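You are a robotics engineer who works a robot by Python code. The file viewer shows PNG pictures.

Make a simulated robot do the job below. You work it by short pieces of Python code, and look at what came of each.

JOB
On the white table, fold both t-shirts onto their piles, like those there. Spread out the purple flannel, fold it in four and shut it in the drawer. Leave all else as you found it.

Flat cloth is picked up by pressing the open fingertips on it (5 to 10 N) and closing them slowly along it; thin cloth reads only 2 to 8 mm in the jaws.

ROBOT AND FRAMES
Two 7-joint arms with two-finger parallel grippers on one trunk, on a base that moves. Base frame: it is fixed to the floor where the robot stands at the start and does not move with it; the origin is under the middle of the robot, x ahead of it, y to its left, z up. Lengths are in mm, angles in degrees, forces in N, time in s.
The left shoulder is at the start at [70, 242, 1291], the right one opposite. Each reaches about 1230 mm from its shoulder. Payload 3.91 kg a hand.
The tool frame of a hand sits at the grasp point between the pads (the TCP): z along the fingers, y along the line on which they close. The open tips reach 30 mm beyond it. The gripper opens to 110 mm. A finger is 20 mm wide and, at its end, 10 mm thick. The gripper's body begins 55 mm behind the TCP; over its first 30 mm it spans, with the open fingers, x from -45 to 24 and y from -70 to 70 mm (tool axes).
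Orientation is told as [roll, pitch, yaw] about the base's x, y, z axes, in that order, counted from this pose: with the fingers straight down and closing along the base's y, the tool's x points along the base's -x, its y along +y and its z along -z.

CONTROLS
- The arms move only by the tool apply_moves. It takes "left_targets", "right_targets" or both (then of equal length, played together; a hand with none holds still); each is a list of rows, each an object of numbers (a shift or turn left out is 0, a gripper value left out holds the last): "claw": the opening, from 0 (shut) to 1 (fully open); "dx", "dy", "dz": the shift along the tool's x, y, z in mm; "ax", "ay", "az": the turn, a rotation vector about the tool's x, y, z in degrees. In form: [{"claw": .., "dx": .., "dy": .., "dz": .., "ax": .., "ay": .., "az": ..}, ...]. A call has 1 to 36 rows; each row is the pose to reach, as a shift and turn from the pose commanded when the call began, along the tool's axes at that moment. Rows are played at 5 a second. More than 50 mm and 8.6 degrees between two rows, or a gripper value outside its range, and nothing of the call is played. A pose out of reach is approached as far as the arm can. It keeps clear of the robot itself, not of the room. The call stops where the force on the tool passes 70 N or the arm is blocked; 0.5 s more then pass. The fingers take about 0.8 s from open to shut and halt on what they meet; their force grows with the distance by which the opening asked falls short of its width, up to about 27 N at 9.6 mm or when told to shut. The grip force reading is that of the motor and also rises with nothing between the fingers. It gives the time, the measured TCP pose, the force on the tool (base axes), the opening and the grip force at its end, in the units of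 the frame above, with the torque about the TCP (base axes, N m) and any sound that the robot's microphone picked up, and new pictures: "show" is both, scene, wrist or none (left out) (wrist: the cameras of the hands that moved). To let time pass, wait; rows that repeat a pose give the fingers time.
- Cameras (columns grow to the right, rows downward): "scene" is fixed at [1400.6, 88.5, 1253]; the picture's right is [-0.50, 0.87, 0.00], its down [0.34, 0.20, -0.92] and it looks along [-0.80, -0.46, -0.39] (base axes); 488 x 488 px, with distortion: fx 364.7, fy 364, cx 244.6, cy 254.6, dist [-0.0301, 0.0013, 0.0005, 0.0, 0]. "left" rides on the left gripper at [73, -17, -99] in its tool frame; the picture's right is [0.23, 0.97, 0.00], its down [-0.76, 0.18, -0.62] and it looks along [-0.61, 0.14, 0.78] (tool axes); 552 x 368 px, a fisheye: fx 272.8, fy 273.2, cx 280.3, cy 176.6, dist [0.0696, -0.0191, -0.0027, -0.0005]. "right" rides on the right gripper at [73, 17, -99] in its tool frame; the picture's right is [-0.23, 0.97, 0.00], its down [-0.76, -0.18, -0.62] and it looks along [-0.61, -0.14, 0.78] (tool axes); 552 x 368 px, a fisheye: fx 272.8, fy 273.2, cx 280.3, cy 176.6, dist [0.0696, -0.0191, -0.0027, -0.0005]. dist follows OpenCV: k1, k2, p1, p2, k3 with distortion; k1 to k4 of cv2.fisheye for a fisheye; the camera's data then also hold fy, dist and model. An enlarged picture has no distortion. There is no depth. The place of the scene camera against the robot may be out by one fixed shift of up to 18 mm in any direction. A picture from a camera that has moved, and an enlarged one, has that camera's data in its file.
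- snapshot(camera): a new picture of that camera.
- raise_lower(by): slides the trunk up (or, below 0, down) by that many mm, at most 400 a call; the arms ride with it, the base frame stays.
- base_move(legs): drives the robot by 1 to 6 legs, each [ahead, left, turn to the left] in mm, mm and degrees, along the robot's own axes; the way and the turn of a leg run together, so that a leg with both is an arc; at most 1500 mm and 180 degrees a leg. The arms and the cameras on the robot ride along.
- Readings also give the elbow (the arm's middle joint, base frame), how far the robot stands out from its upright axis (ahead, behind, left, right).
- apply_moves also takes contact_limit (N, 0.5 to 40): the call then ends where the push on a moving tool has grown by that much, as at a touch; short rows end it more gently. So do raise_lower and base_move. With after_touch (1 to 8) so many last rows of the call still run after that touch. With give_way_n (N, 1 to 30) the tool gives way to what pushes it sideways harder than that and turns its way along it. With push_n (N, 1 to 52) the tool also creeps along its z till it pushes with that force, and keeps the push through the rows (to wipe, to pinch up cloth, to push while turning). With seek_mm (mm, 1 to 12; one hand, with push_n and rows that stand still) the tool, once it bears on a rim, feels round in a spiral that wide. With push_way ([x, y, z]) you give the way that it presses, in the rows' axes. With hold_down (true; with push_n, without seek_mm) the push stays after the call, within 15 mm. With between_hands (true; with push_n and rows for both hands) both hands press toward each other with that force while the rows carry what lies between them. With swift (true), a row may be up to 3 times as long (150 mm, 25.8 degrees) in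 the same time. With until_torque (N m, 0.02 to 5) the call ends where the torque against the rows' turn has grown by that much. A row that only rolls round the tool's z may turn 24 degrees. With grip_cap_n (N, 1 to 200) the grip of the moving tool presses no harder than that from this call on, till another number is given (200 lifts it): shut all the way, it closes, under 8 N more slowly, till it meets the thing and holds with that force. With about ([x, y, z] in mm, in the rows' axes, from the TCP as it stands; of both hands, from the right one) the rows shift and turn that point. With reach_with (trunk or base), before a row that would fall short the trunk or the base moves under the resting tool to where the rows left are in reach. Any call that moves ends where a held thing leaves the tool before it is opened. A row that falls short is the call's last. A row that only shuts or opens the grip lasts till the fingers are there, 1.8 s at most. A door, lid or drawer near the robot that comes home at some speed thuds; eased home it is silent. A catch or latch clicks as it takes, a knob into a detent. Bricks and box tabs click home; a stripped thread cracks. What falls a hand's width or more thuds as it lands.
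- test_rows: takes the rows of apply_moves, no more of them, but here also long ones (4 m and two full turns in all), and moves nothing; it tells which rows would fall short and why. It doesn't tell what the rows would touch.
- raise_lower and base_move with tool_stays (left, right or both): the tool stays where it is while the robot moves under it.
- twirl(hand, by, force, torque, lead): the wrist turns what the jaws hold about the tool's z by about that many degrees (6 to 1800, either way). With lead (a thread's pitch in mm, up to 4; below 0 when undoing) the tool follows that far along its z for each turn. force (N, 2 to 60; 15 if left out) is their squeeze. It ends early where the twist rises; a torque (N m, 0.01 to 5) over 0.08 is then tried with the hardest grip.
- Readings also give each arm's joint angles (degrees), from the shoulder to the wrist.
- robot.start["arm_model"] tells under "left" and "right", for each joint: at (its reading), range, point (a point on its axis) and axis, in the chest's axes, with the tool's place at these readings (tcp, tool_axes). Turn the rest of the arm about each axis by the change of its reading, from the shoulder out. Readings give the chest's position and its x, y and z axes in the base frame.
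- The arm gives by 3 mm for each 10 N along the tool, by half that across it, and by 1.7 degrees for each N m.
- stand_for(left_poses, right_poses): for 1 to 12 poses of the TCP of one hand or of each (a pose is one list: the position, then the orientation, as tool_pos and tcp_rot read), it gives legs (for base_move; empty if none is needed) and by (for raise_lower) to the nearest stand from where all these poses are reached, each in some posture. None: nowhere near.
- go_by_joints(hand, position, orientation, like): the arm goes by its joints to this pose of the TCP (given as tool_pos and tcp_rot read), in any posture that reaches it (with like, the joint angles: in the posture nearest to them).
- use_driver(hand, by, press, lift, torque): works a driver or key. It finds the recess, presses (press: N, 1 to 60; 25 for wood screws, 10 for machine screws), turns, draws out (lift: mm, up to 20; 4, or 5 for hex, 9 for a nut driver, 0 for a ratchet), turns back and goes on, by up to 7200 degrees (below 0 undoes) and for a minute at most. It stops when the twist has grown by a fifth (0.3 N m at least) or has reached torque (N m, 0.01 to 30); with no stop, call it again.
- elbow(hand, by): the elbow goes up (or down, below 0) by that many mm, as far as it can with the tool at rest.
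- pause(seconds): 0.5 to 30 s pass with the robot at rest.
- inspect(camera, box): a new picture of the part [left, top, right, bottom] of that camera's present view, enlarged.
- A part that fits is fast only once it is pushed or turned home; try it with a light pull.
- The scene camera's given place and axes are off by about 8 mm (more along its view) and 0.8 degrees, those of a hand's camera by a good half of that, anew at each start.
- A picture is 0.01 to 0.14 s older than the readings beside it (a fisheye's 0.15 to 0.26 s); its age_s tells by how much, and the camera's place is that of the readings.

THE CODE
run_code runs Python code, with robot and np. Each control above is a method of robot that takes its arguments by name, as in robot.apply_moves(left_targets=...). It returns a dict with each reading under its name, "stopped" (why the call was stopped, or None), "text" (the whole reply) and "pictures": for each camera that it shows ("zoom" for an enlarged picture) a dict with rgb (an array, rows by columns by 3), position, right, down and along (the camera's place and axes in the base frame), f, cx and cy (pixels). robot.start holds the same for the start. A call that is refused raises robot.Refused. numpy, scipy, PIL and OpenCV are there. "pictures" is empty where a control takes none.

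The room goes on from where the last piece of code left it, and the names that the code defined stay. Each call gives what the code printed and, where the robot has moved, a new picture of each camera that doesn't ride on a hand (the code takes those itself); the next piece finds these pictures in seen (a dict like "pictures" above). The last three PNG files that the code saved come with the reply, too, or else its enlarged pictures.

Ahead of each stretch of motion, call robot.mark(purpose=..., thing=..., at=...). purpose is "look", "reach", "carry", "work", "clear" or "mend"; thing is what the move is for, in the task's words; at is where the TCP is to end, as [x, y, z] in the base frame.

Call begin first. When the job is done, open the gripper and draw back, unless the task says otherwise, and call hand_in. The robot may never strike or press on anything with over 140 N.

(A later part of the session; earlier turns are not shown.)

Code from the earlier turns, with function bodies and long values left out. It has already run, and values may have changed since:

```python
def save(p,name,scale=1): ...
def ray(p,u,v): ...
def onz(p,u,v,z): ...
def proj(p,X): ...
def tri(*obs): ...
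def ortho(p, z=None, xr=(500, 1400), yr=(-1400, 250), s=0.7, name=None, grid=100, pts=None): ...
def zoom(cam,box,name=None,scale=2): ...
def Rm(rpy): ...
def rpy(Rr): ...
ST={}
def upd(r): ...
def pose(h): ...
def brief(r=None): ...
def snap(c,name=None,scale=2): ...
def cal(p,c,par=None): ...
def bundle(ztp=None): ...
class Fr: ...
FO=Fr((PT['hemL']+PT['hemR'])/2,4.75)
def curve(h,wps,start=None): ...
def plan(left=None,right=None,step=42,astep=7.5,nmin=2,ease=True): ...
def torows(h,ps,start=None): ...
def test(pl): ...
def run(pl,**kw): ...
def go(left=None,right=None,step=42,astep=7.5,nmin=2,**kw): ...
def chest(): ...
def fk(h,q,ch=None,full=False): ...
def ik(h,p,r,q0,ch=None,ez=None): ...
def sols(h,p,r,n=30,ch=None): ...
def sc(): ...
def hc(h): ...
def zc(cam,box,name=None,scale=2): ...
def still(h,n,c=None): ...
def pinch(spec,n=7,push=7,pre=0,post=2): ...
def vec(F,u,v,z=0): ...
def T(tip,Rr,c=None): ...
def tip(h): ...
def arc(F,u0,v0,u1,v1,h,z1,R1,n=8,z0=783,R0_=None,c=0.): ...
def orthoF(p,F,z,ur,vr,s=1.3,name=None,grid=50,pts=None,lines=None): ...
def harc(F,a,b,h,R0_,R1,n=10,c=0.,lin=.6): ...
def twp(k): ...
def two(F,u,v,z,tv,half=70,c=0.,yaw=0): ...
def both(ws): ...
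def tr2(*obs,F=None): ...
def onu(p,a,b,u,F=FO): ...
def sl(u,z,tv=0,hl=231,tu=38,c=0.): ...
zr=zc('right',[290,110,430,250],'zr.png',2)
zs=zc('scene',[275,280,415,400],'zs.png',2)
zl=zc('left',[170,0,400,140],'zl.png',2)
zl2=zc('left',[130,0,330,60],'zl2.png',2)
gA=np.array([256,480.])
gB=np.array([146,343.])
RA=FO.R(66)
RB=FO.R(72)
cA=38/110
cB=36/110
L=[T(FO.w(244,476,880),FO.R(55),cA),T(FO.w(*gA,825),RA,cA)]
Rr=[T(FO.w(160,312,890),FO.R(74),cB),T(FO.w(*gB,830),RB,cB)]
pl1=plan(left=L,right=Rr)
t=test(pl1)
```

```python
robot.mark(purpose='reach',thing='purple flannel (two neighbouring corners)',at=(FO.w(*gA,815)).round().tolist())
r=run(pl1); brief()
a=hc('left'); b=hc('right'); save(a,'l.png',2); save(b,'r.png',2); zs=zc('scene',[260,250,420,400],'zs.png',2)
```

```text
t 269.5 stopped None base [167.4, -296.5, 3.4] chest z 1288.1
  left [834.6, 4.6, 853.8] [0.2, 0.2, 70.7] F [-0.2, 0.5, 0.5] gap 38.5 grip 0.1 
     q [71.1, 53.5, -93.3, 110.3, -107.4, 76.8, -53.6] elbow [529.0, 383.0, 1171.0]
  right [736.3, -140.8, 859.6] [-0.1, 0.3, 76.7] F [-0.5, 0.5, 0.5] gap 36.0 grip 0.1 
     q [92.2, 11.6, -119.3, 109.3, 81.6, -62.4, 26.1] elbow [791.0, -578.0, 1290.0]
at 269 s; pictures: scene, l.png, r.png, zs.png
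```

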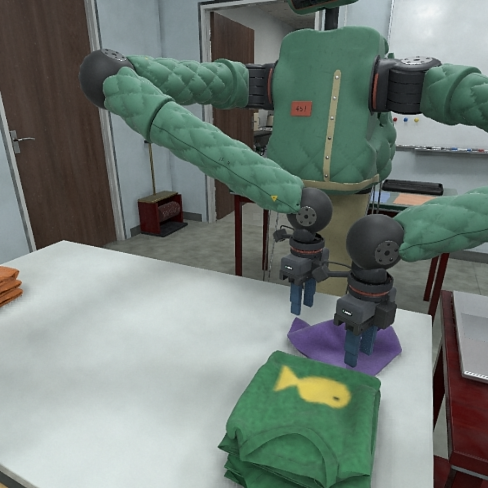

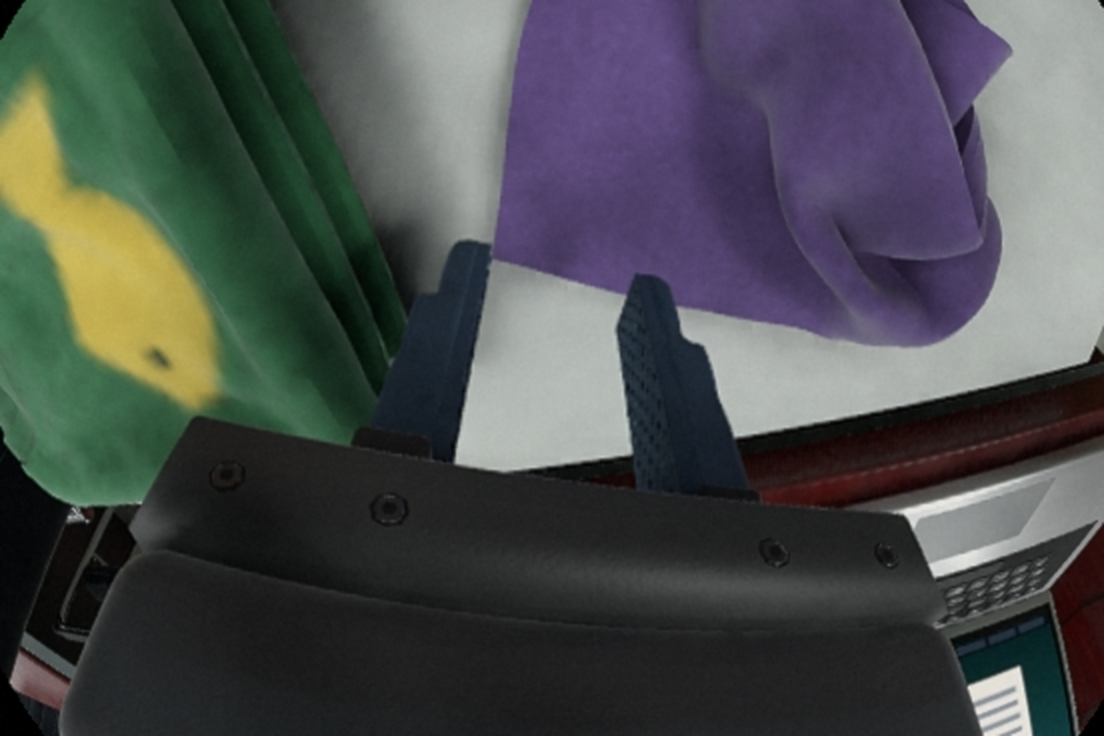

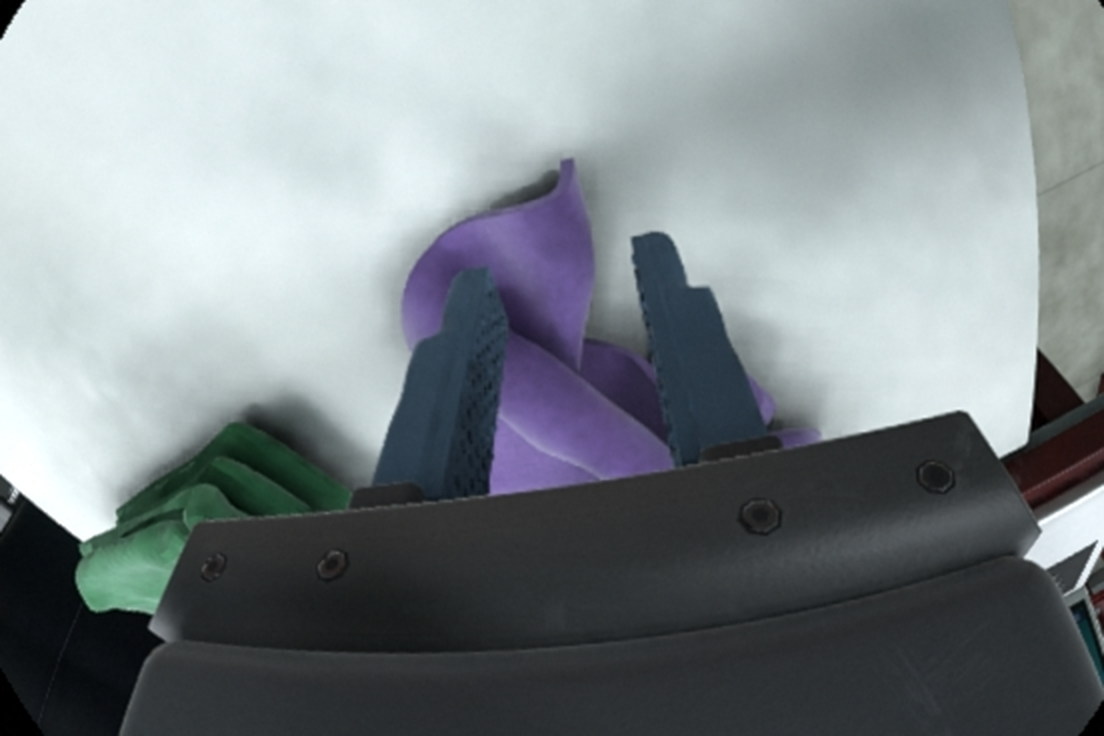

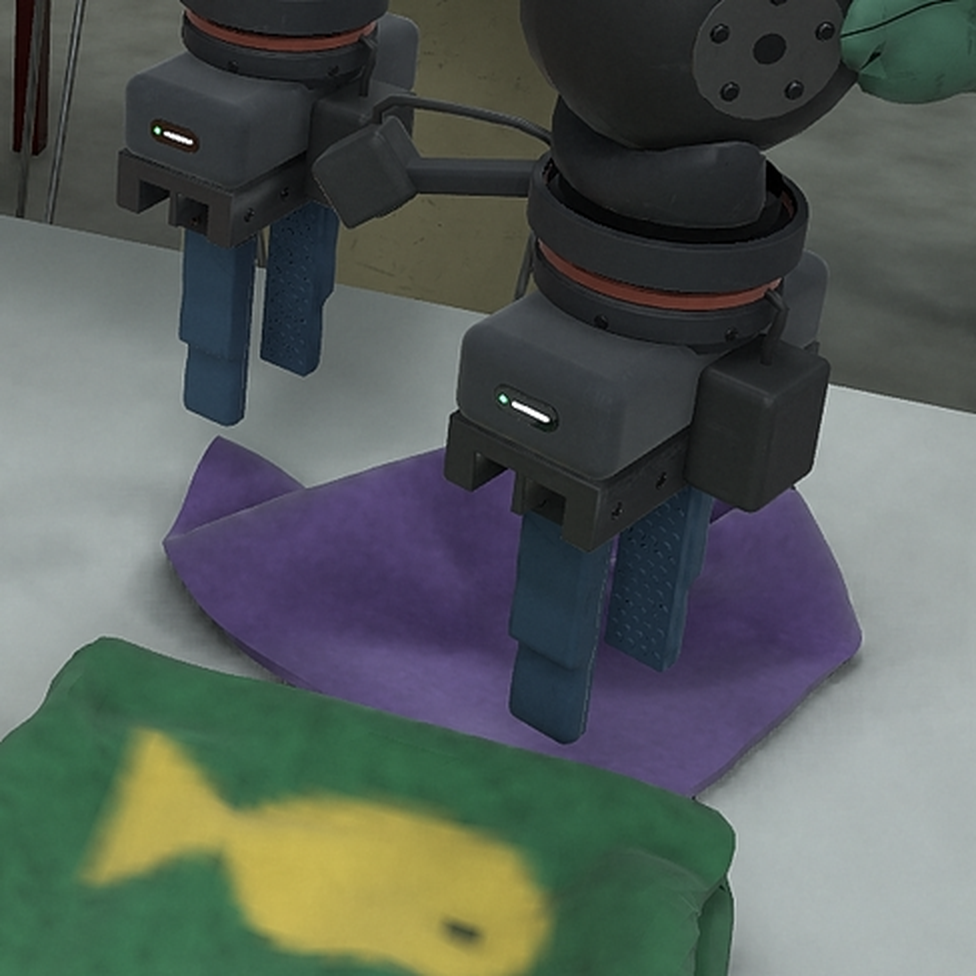

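```python
zb=zc('right',[220,60,340,180],'zb.png',2)
tr2((zr,555,197),(b,567,159))
tr2((zl,479,834),(a,492,260))
o1=orthoF(zb,FO,795,(100,210),(300,400),s=7,name='o1.png',grid=10)
o2=orthoF(a,FO,785,(190,340),(420,550),s=6,name='o2.png',grid=10)
```

```text
world [ 727.7 -156.8  789.9] frame [136. 328.] z 789.9 err [0.1, 0.1]
world [857.5  12.5 796.3] frame [279. 486.] z 796.3 err [0.5, 0.5]
at 269 s; pictures: zb.png, o1.png, o2.png
```

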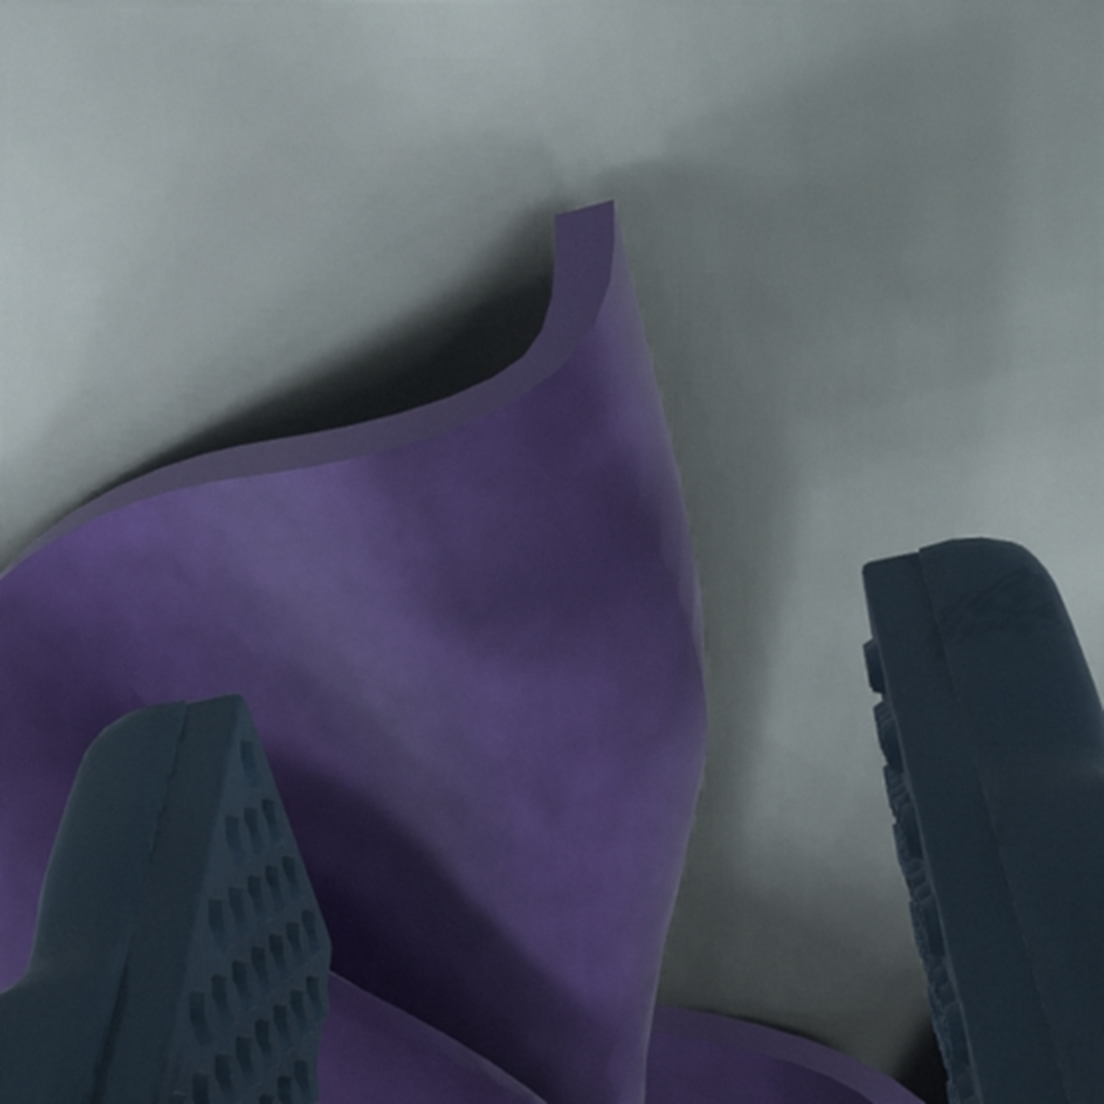

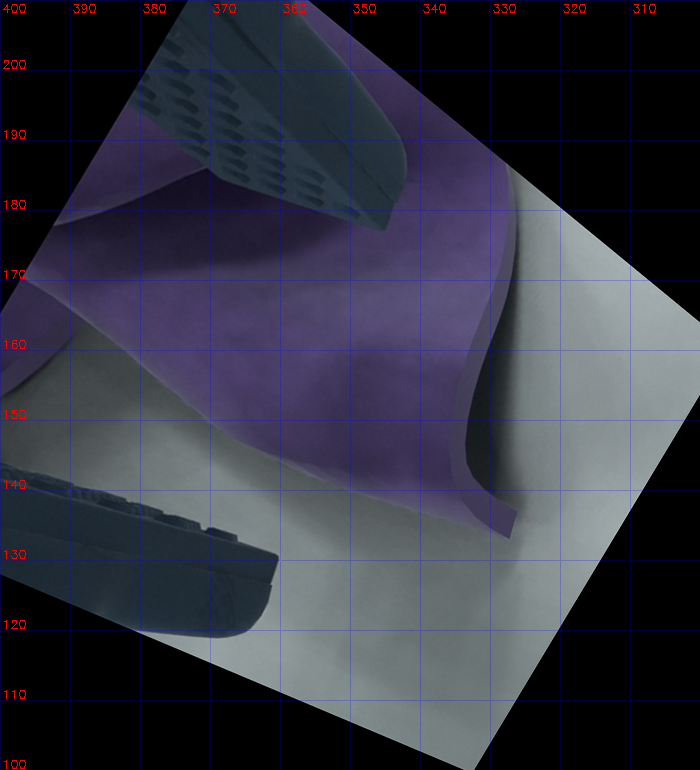

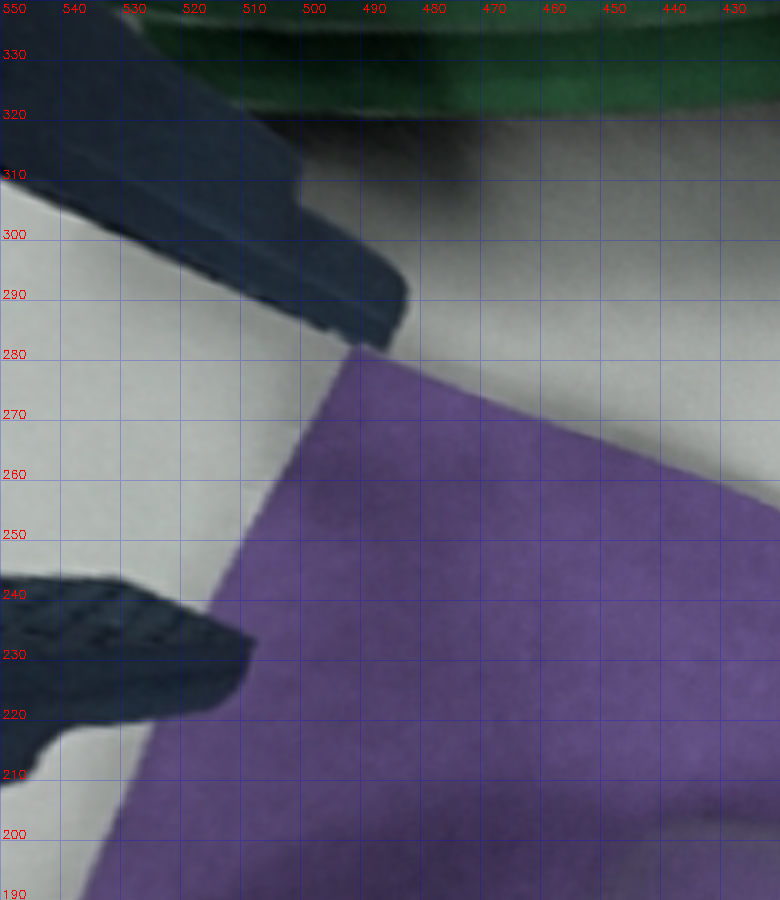

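```python
gA=np.array([254,483.]); gB=np.array([149,342.])
robot.mark(purpose='reach',thing='purple flannel (two neighbouring corners)',at=(FO.w(*gA,812)).round().tolist())
r=go(left=[T(FO.w(*gA,790),RA,cA)],right=[T(FO.w(*gB,790),RB,cB)],step=20)
r=run({'left':still('left',5,cA),'right':still('right',5,cB)},push_n=7); brief()
r=pinch({'left':vec(FO,-4,2,0),'right':vec(FO,3,-1,0)},n=6,push=7,post=5); brief()
a=hc('left'); b=hc('right'); save(a,'l.png',2); save(b,'r.png',2)
```

```text
t 271.8 stopped None base [167.4, -296.5, 3.4] chest z 1282.0
  left [832.4, 7.5, 813.7] [-0.2, -0.2, 71.2] F [-0.6, -0.4, 6.4] gap 38.1 grip 0.2 
     q [68.8, 53.0, -94.1, 108.7, -109.9, 74.5, -53.3] elbow [527.0, 379.0, 1151.0]
  right [739.9, -141.5, 813.4] [0.0, -0.1, 76.7] F [-1.2, -1.2, 6.6] gap 36.0 grip 0.0 
     q [89.6, 10.9, -121.2, 106.8, 79.3, -60.2, 25.7] elbow [791.0, -572.0, 1258.0]
t 279.3 stopped None base [167.4, -296.5, 3.4] chest z 1281.8
  left [828.8, 9.1, 813.7] [0.0, 0.1, 70.9] F [-1.2, -0.5, 6.7] gap 8.0 grip 3.3 
     q [68.6, 53.4, -93.9, 109.1, -109.6, 74.5, -53.7] elbow [524.0, 381.0, 1150.0]
  right [743.0, -142.3, 813.3] [-0.2, -0.1, 76.8] F [-0.2, 1.7, 5.4] gap 4.9 grip 26.8 
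     q [89.5, 11.0, -121.1, 106.6, 79.0, -60.4, 25.4] elbow [791.0, -573.0, 1257.0]
at 279 s; pictures: scene, l.png, r.png
```

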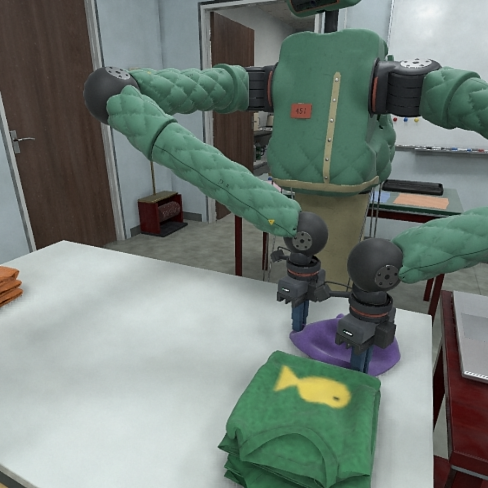

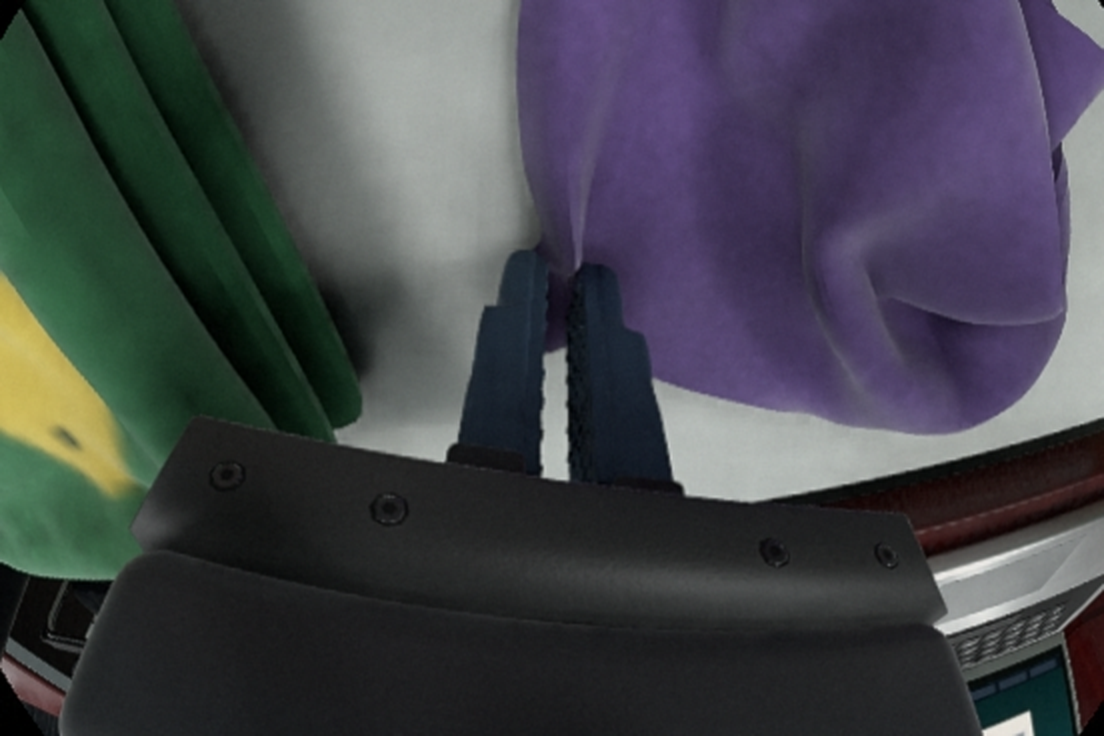

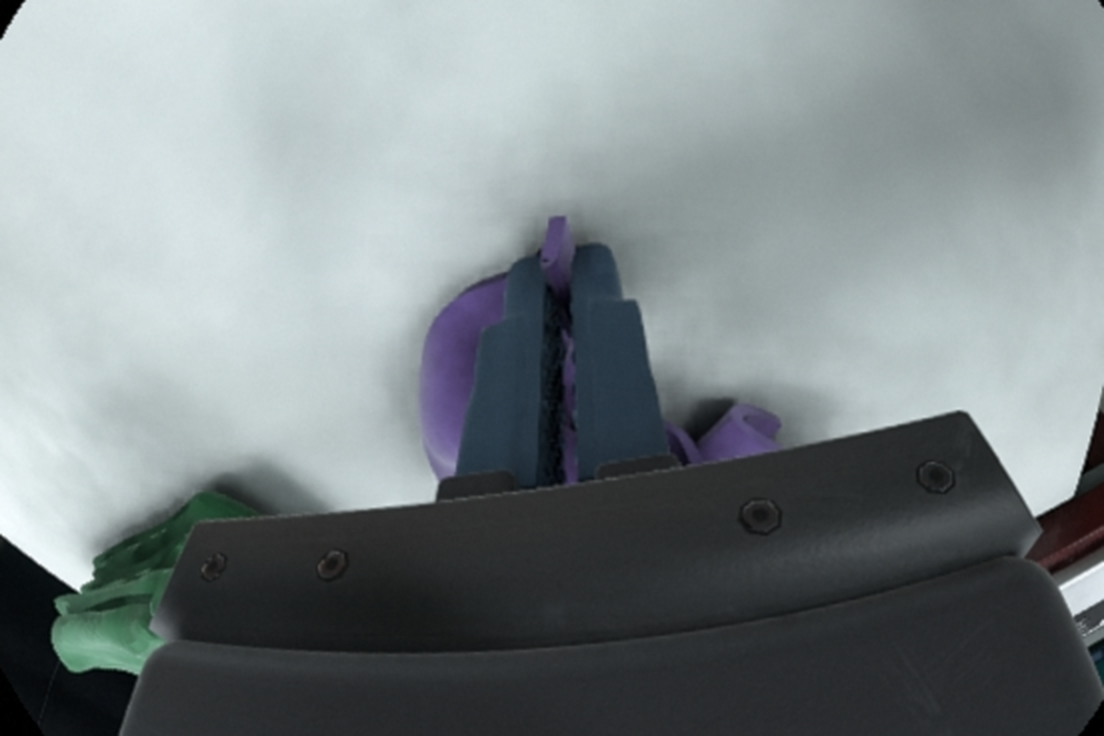

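```python
def hang(u,v,z,half,tv=0,yl=90,yr=160):
    return T(FO.w(u,v+half,z),FO.R(yl,tv=tv),0.),T(FO.w(u,v-half,z),FO.R(yr,tv=tv),0.)
L=[T(FO.w(248,485,805),RA,0.),T(FO.w(232,478,880),FO.R(70),0.),T(FO.w(185,430,1000),FO.R(80),0.),hang(110,230,1085,100)[0]]
Rr=[T(FO.w(151,340,805),RB,0.),T(FO.w(140,315,880),FO.R(92),0.),T(FO.w(125,245,1000),FO.R(125),0.),hang(110,230,1085,100)[1]]
pl1=plan(left=L,right=Rr,step=32)
t=test(pl1); print(len(pl1['left']),t['text'])
for (p,r_,c),(p2,r2,c2) in zip(pl1['left'],pl1['right']): print(FO.l(p).round(),FO.l(p2).round(),round(p[2]-30),round(np.linalg.norm(p-p2)))
```

```text
13 rows: every row is in reach
13 every row is in reach
[248. 485.] [151. 340.] 803 174
[243. 484.] [148. 334.] 833 178
[237. 481.] [143. 323.] 862 184
[229. 476.] [139. 311.] 890 189
[220. 468.] [135. 297.] 920 191
[209. 457.] [131. 281.] 950 193
[197. 443.] [128. 263.] 978 193
[184. 429.] [125. 243.] 1002 195
[170. 412.] [121. 222.] 1023 196
[154. 392.] [118. 198.] 1044 197
[138. 369.] [115. 172.] 1062 198
[119. 343.] [112. 145.] 1078 199
[110. 330.] [110. 130.] 1085 200
at 279 s; pictures: scene
```

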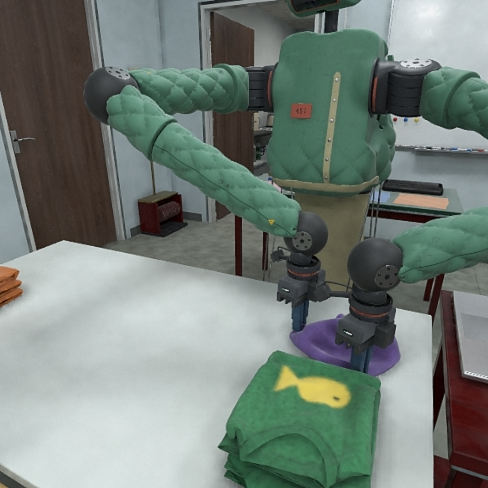

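```python
upd(robot.pause(seconds=0.5)); brief()
g=[v for k,v in ST.items() if 'opening' in k or 'gap' in k]; print([k for k in ST])
```

```text
t 279.8 stopped None base [167.4, -296.5, 3.4] chest z 1281.8
  left [828.8, 9.1, 813.8] [0.0, 0.1, 70.9] F [-1.1, -0.3, 6.2] gap 8.0 grip 3.2 
     q [68.6, 53.4, -93.9, 109.1, -109.6, 74.5, -53.7] elbow [524.0, 382.0, 1150.0]
  right [743.0, -142.2, 813.3] [-0.2, -0.2, 76.8] F [0.0, 1.0, 6.1] gap 4.9 grip 26.7 
     q [89.5, 11.0, -121.1, 106.7, 79.0, -60.3, 25.4] elbow [791.0, -573.0, 1257.0]
['stopped', 'time', 'left_tool_pos', 'left_tcp_rot', 'left_ft_force', 'left_moment', 'left_finger_gap', 'left_grip_force', 'left_joint angles', 'left_elbow', 'right_tool_pos', 'right_tcp_rot', 'right_ft_force', 'right_moment', 'right_finger_gap', 'right_grip_force', 'right_joint angles', 'right_elbow', 'trunk travel left (down, up)', 'robot x, y, heading', 'stands out', 'chest position', 'chest axes', 'arm_model', "left joints allow a turn about the tool's z of", "right joints allow a turn about the tool's z of", 'left_mean force', 'right_mean force', 'stopped in row 6 (right hand)']
at 280 s; pictures: scene
```

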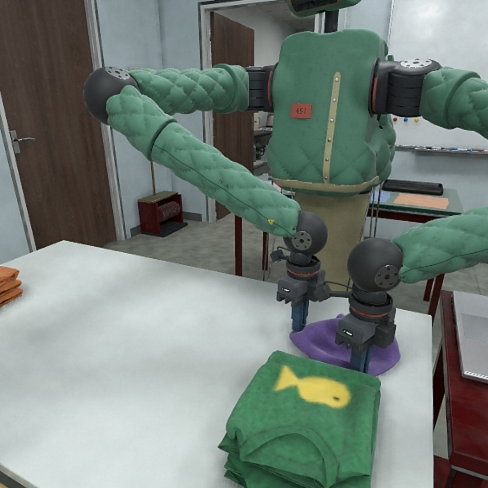

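```python
robot.mark(purpose='reach',thing='purple flannel (corner)',at=np.round(pose('left')[0]).tolist())
r=upd(robot.apply_moves(left_targets=[{'claw':0}])); brief()
```

```text
t 280.0 stopped None base [167.4, -296.5, 3.4] chest z 1281.9
  left [828.8, 9.1, 813.8] [0.0, 0.1, 70.9] F [-1.1, -0.3, 6.2] gap 8.0 grip 3.1 
     q [68.6, 53.4, -93.9, 109.1, -109.6, 74.5, -53.7] elbow [524.0, 382.0, 1150.0]
  right [743.0, -142.2, 813.3] [-0.2, -0.2, 76.8] F [0.0, 1.2, 6.1] gap 4.9 grip 27.0 
     q [89.5, 11.0, -121.1, 106.7, 79.0, -60.3, 25.4] elbow [791.0, -573.0, 1257.0]
at 280 s; pictures: scene
```

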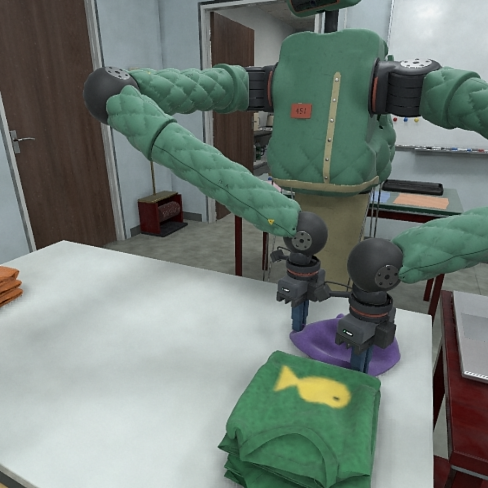

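```python
robot.mark(purpose='work',thing='purple flannel (lift to spread it)',at=hang(110,230,1085,100)[0][0].round().tolist())
r=go(left=[T(FO.w(247,485,812),RA,0.)],right=[T(FO.w(151,339,812),RB,0.)],step=9); brief()
a=hc('left'); save(a,'l.png',2)
```

```text
t 281.3 stopped None base [167.4, -296.5, 3.4] chest z 1281.8
  left [824.6, 8.8, 839.4] [-0.2, -0.2, 70.9] F [-0.3, 0.0, 0.5] gap 4.2 grip 22.8 
     q [69.9, 54.4, -93.1, 111.3, -109.0, 76.3, -52.9] elbow [520.0, 387.0, 1160.0]
  right [741.6, -144.7, 839.3] [0.3, 0.3, 76.8] F [-0.3, 0.1, 0.2] gap 4.9 grip 26.8 
     q [91.0, 11.9, -119.7, 108.3, 81.2, -61.9, 24.9] elbow [791.0, -581.0, 1272.0]
at 281 s; pictures: scene, l.png
```

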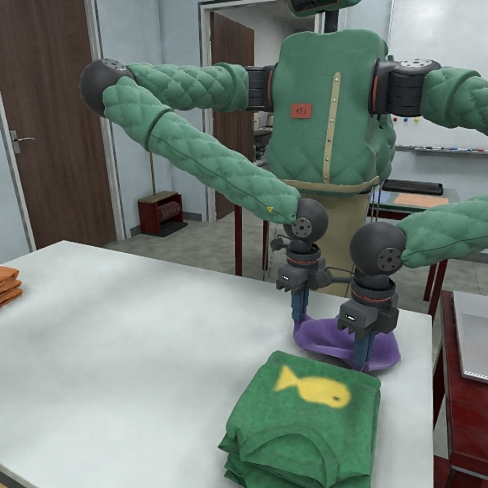

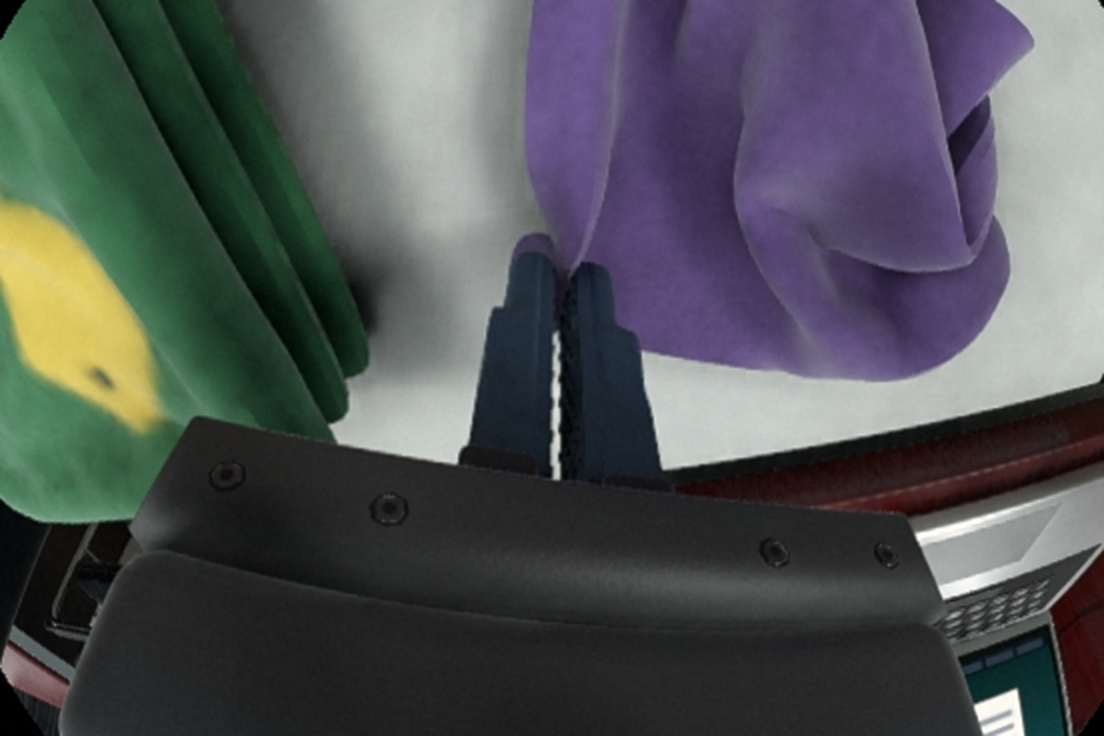

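```python
pl1=plan(left=L[1:],right=Rr[1:],step=34)
t=test(pl1)
if 'every row' in t['text']:
    r=run(pl1); brief()
    a=hc('left'); b=hc('right'); save(a,'l.png',2); save(b,'r.png',2); zs=zc('scene',[150,110,400,360],'zs.png',2)
```

```text
12 rows: every row is in reach
t 284.7 stopped None base [167.4, -296.5, 3.4] chest z 1284.7
  left [701.7, -157.7, 1114.7] [0.1, -0.2, 94.7] F [-0.2, 0.0, 0.5] gap 4.2 grip 22.6 
     q [85.3, 45.1, -81.9, 132.6, -89.4, 96.0, -1.3] elbow [607.0, 331.0, 1256.0]
  right [717.7, -357.6, 1114.7] [-0.2, -0.1, 164.6] F [-0.2, 0.4, 0.0] gap 4.5 grip 27.1 
     q [113.6, 41.1, -112.8, 131.8, 98.8, -73.2, -75.2] elbow [670.0, -839.0, 1443.0]
at 286 s; pictures: scene, l.png, r.png, zs.png
```

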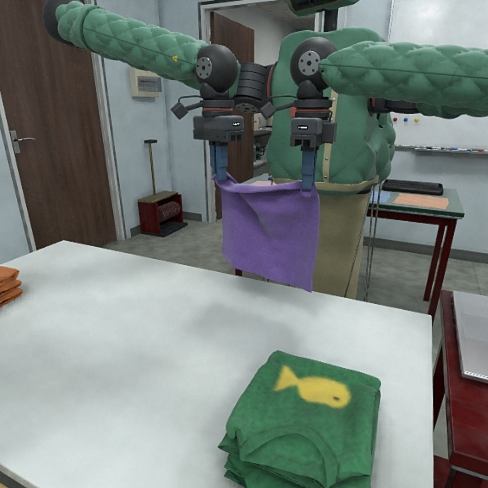

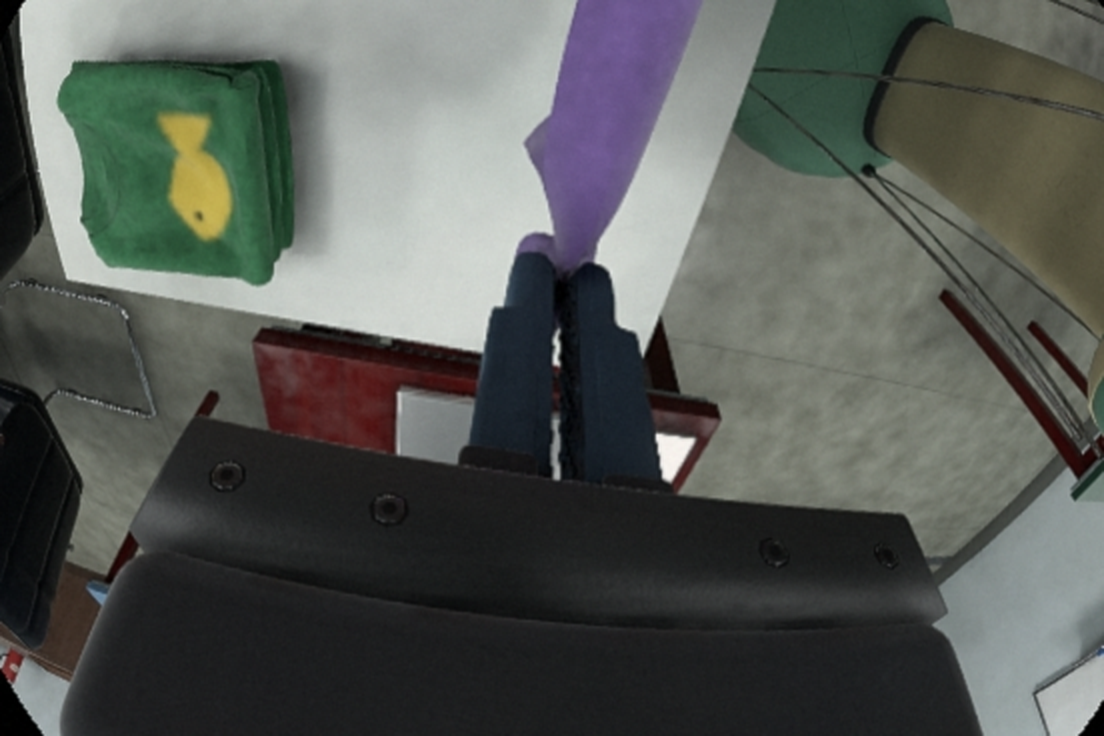

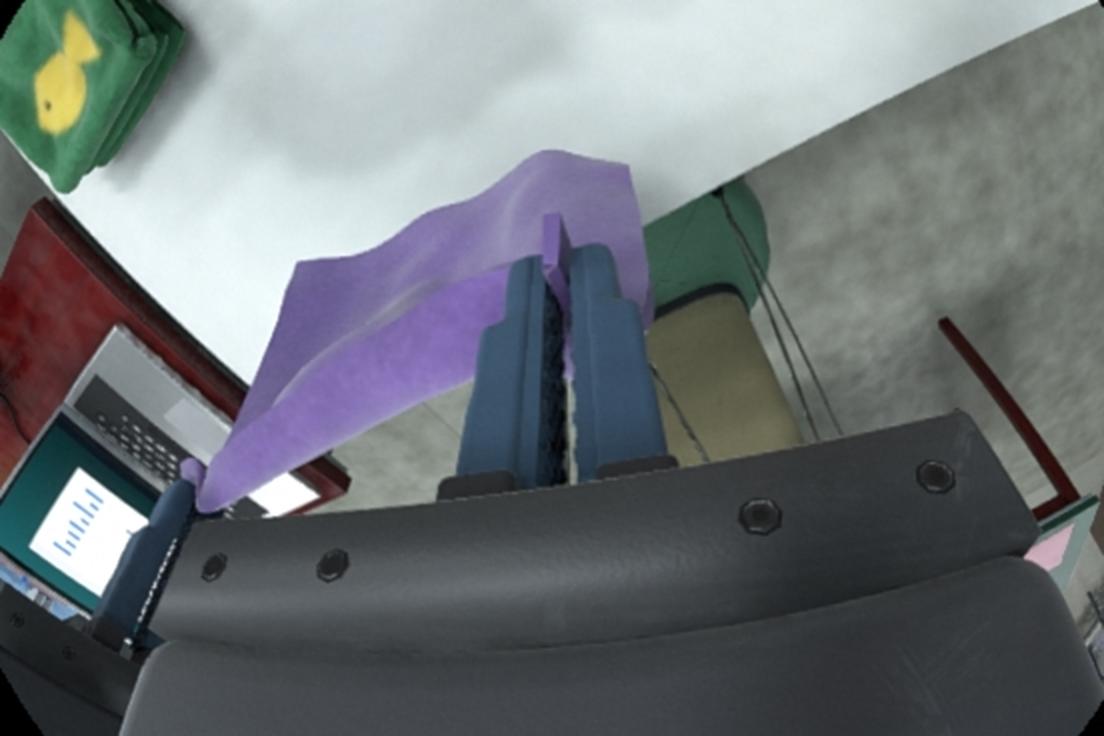

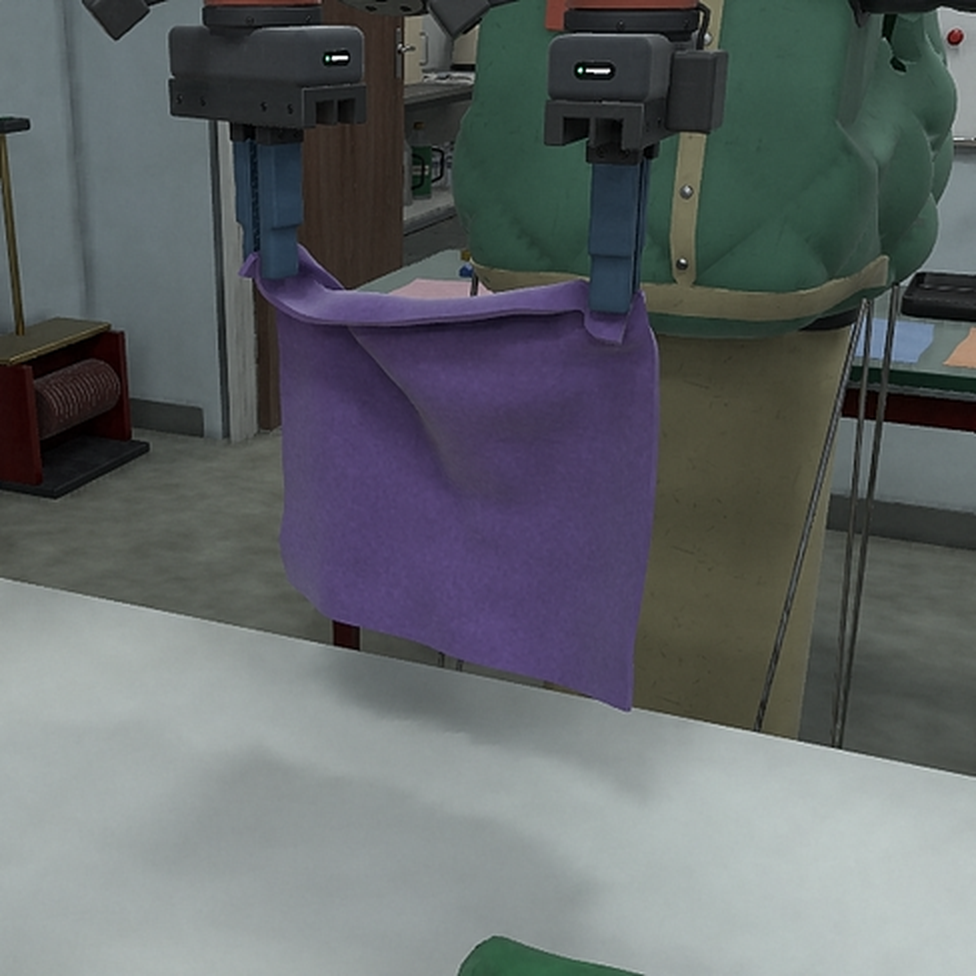

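```python
D=tr2((zs,631,710),(b,298,262)); tr2((a,526,145),(b,298,262))
for q in [(283,560),(290,580),(330,615)]: tr2((zs,*q),(b,628,165))
tr2((zs,335,622),(b,550,150))
```

```text
world [ 714.9 -125.2  864.9] frame [126. 360.] z 864.9 err [2.0, 2.0]
world [ 713.2 -119.9  861.1] frame [125. 366.] z 861.1 err [0.3, 0.3]
world [ 670.4 -378.2  888.6] frame [ 60. 112.] z 888.6 err [6.1, 6.1]
world [ 664.4 -377.1  872.1] frame [ 55. 114.] z 872.1 err [6.0, 6.0]
world [ 645.4 -368.2  837.5] frame [ 36. 124.] z 837.5 err [3.2, 3.2]
world [ 690.1 -332.3  860.6] frame [ 84. 156.] z 860.6 err [1.4, 1.4]
at 286 s; pictures: none, as the robot has not moved
```

```python
ws=[hang(112,175,1035,102),hang(150,130,990,104),hang(270,120,890,105),hang(365,120,818,105),hang(410,120,797,105),hang(418,120,790,105)]
pl1=plan(*both(ws),step=30)
t=test(pl1)
if 'every row' in t['text']:
    robot.mark(purpose='work',thing='purple flannel (spread it flat)',at=ws[-1][0][0].round().tolist())
    r=run(pl1); brief()
    a=hc('left'); b=hc('right'); save(a,'l.png',2); save(b,'r.png',2); zs=zc('scene',[40,230,290,440],'zs.png',2)
```

```text
17 rows: every row is in reach
t 291.4 stopped None base [167.4, -296.5, 3.4] chest z 1285.6
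  left [1017.6, -235.6, 820.1] [0.0, 0.1, 94.7] F [-0.4, -0.4, 0.7] gap 4.2 grip 23.5 
     q [71.9, 21.4, -91.8, 78.0, -105.1, 78.2, -30.4] elbow [703.0, 143.0, 1123.0]
  right [1035.5, -444.3, 820.9] [0.1, 0.1, 165.0] F [-0.4, 0.8, 0.0] gap 4.5 grip 27.5 
     q [89.3, 32.6, -119.5, 83.0, 92.9, -60.1, -111.7] elbow [739.0, -769.0, 1261.0]
at 291 s; pictures: scene, l.png, r.png, zs.png
```

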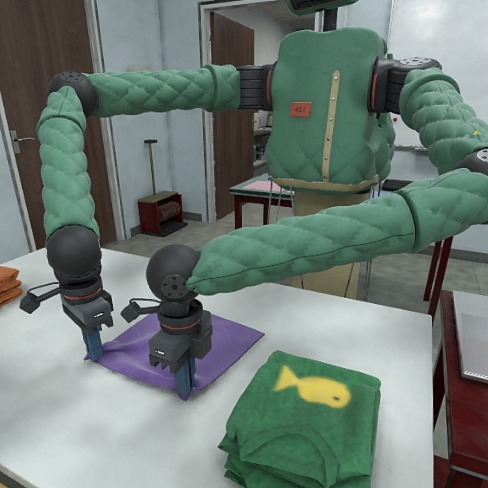

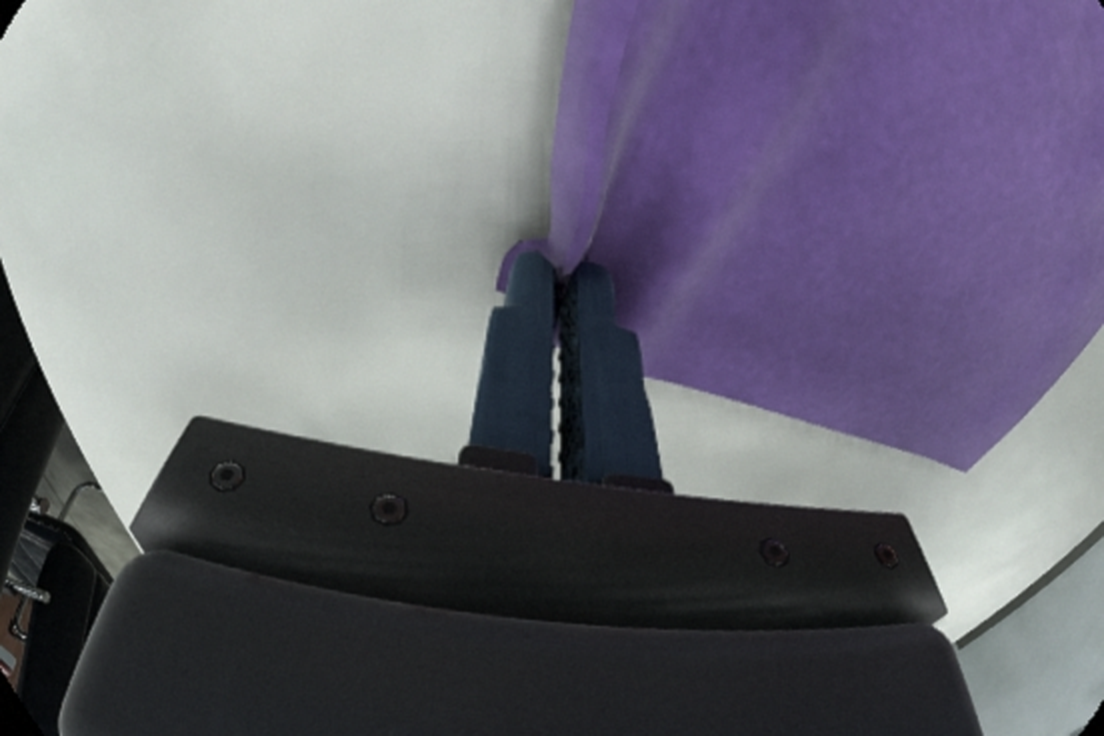

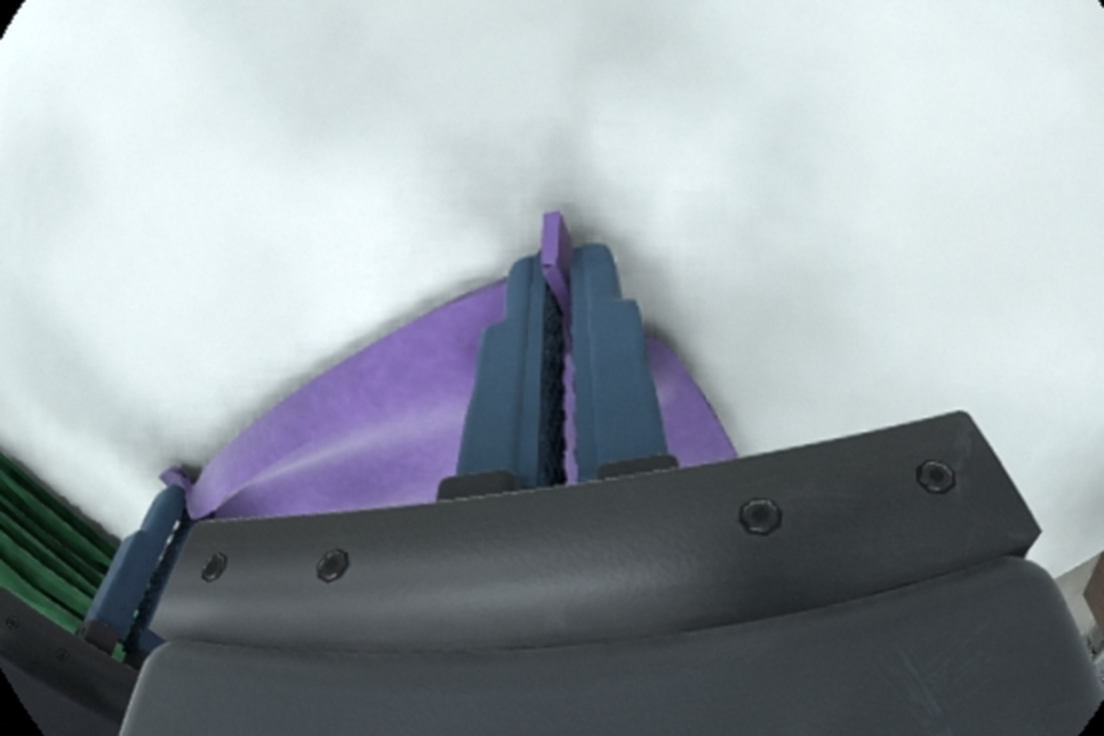

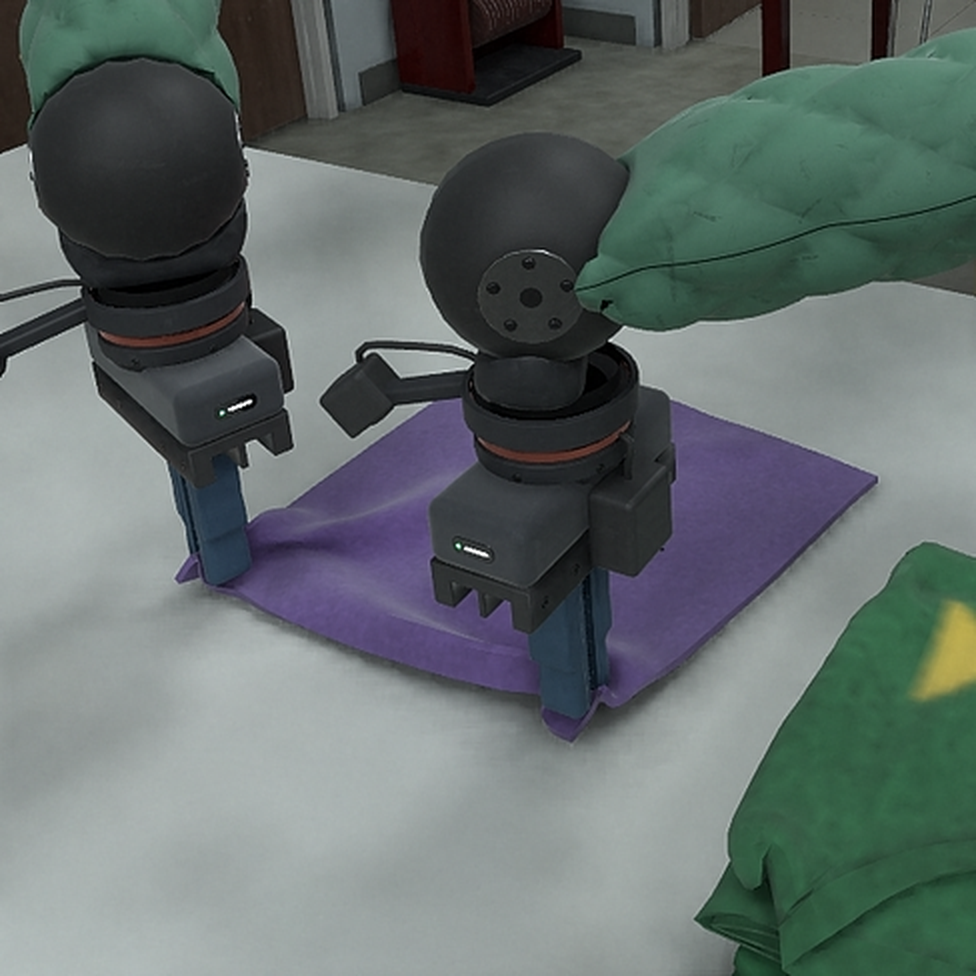

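```python
cG=38/110
L=[T(FO.w(428,226,790),FO.R(90),cG),T(FO.w(430,227,815),FO.R(90),cG),T(FO.w(380,230,880),FO.R(90),cG),T(FO.w(250,230,905),FO.R(90),cG)]
Rr=[T(FO.w(418,6,796),FO.R(160),cG),T(FO.w(419,4,820),FO.R(158),cG),T(FO.w(375,5,885),FO.R(135),cG),T(FO.w(250,5,905),FO.R(90),cG)]
p1=plan(left=L[:1],right=Rr[:1],nmin=4)
robot.mark(purpose='clear',thing='purple flannel',at=L[0][0].round().tolist())
r=run(p1); brief()
p2=plan(left=L[1:],right=Rr[1:]); t=test(p2)
if 'every row' in t['text']:
    robot.mark(purpose='reach',thing='purple flannel (near corners)',at=L[-1][0].round().tolist())
    r=run(p2); brief()
    a=hc('left'); b=hc('right'); zs=zc('scene',[60,260,290,430],'zs.png',2)
    o1=orthoF(zs,FO,784,(130,500),(-60,310),s=2.4,name='o1.png',grid=50)
    save(b,'r.png',2)
```

```text
t 292.6 stopped None base [167.4, -296.5, 3.4] chest z 1285.6
  left [1027.6, -234.0, 820.3] [-0.2, -0.2, 94.5] F [-0.3, 0.2, 0.6] gap 38.1 grip 0.0 
     q [72.1, 20.8, -91.8, 76.4, -105.1, 78.1, -31.5] elbow [705.0, 138.0, 1125.0]
  right [1035.6, -453.8, 825.7] [0.0, -0.1, 164.4] F [-0.3, 0.3, 0.3] gap 37.8 grip 0.0 
     q [89.5, 33.6, -119.3, 83.4, 93.1, -60.5, -111.9] elbow [735.0, -777.0, 1263.0]
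10 rows: every row is in reach
t 295.1 stopped None base [167.4, -296.5, 3.4] chest z 1284.6
  left [849.8, -245.4, 935.6] [0.2, 0.0, 95.0] F [0.0, 0.3, 0.9] gap 38.1 grip 0.1 
     q [76.3, 30.9, -90.7, 108.2, -103.6, 86.2, -10.6] elbow [676.0, 224.0, 1169.0]
  right [867.7, -469.8, 934.0] [-0.1, 0.1, 94.6] F [-0.6, -0.1, 0.6] gap 37.8 grip 0.0 
     q [101.8, 45.8, -123.3, 113.4, 87.5, -64.1, -25.3] elbow [667.0, -875.0, 1346.0]
at 295 s; pictures: scene, zs.png, o1.png, r.png
```

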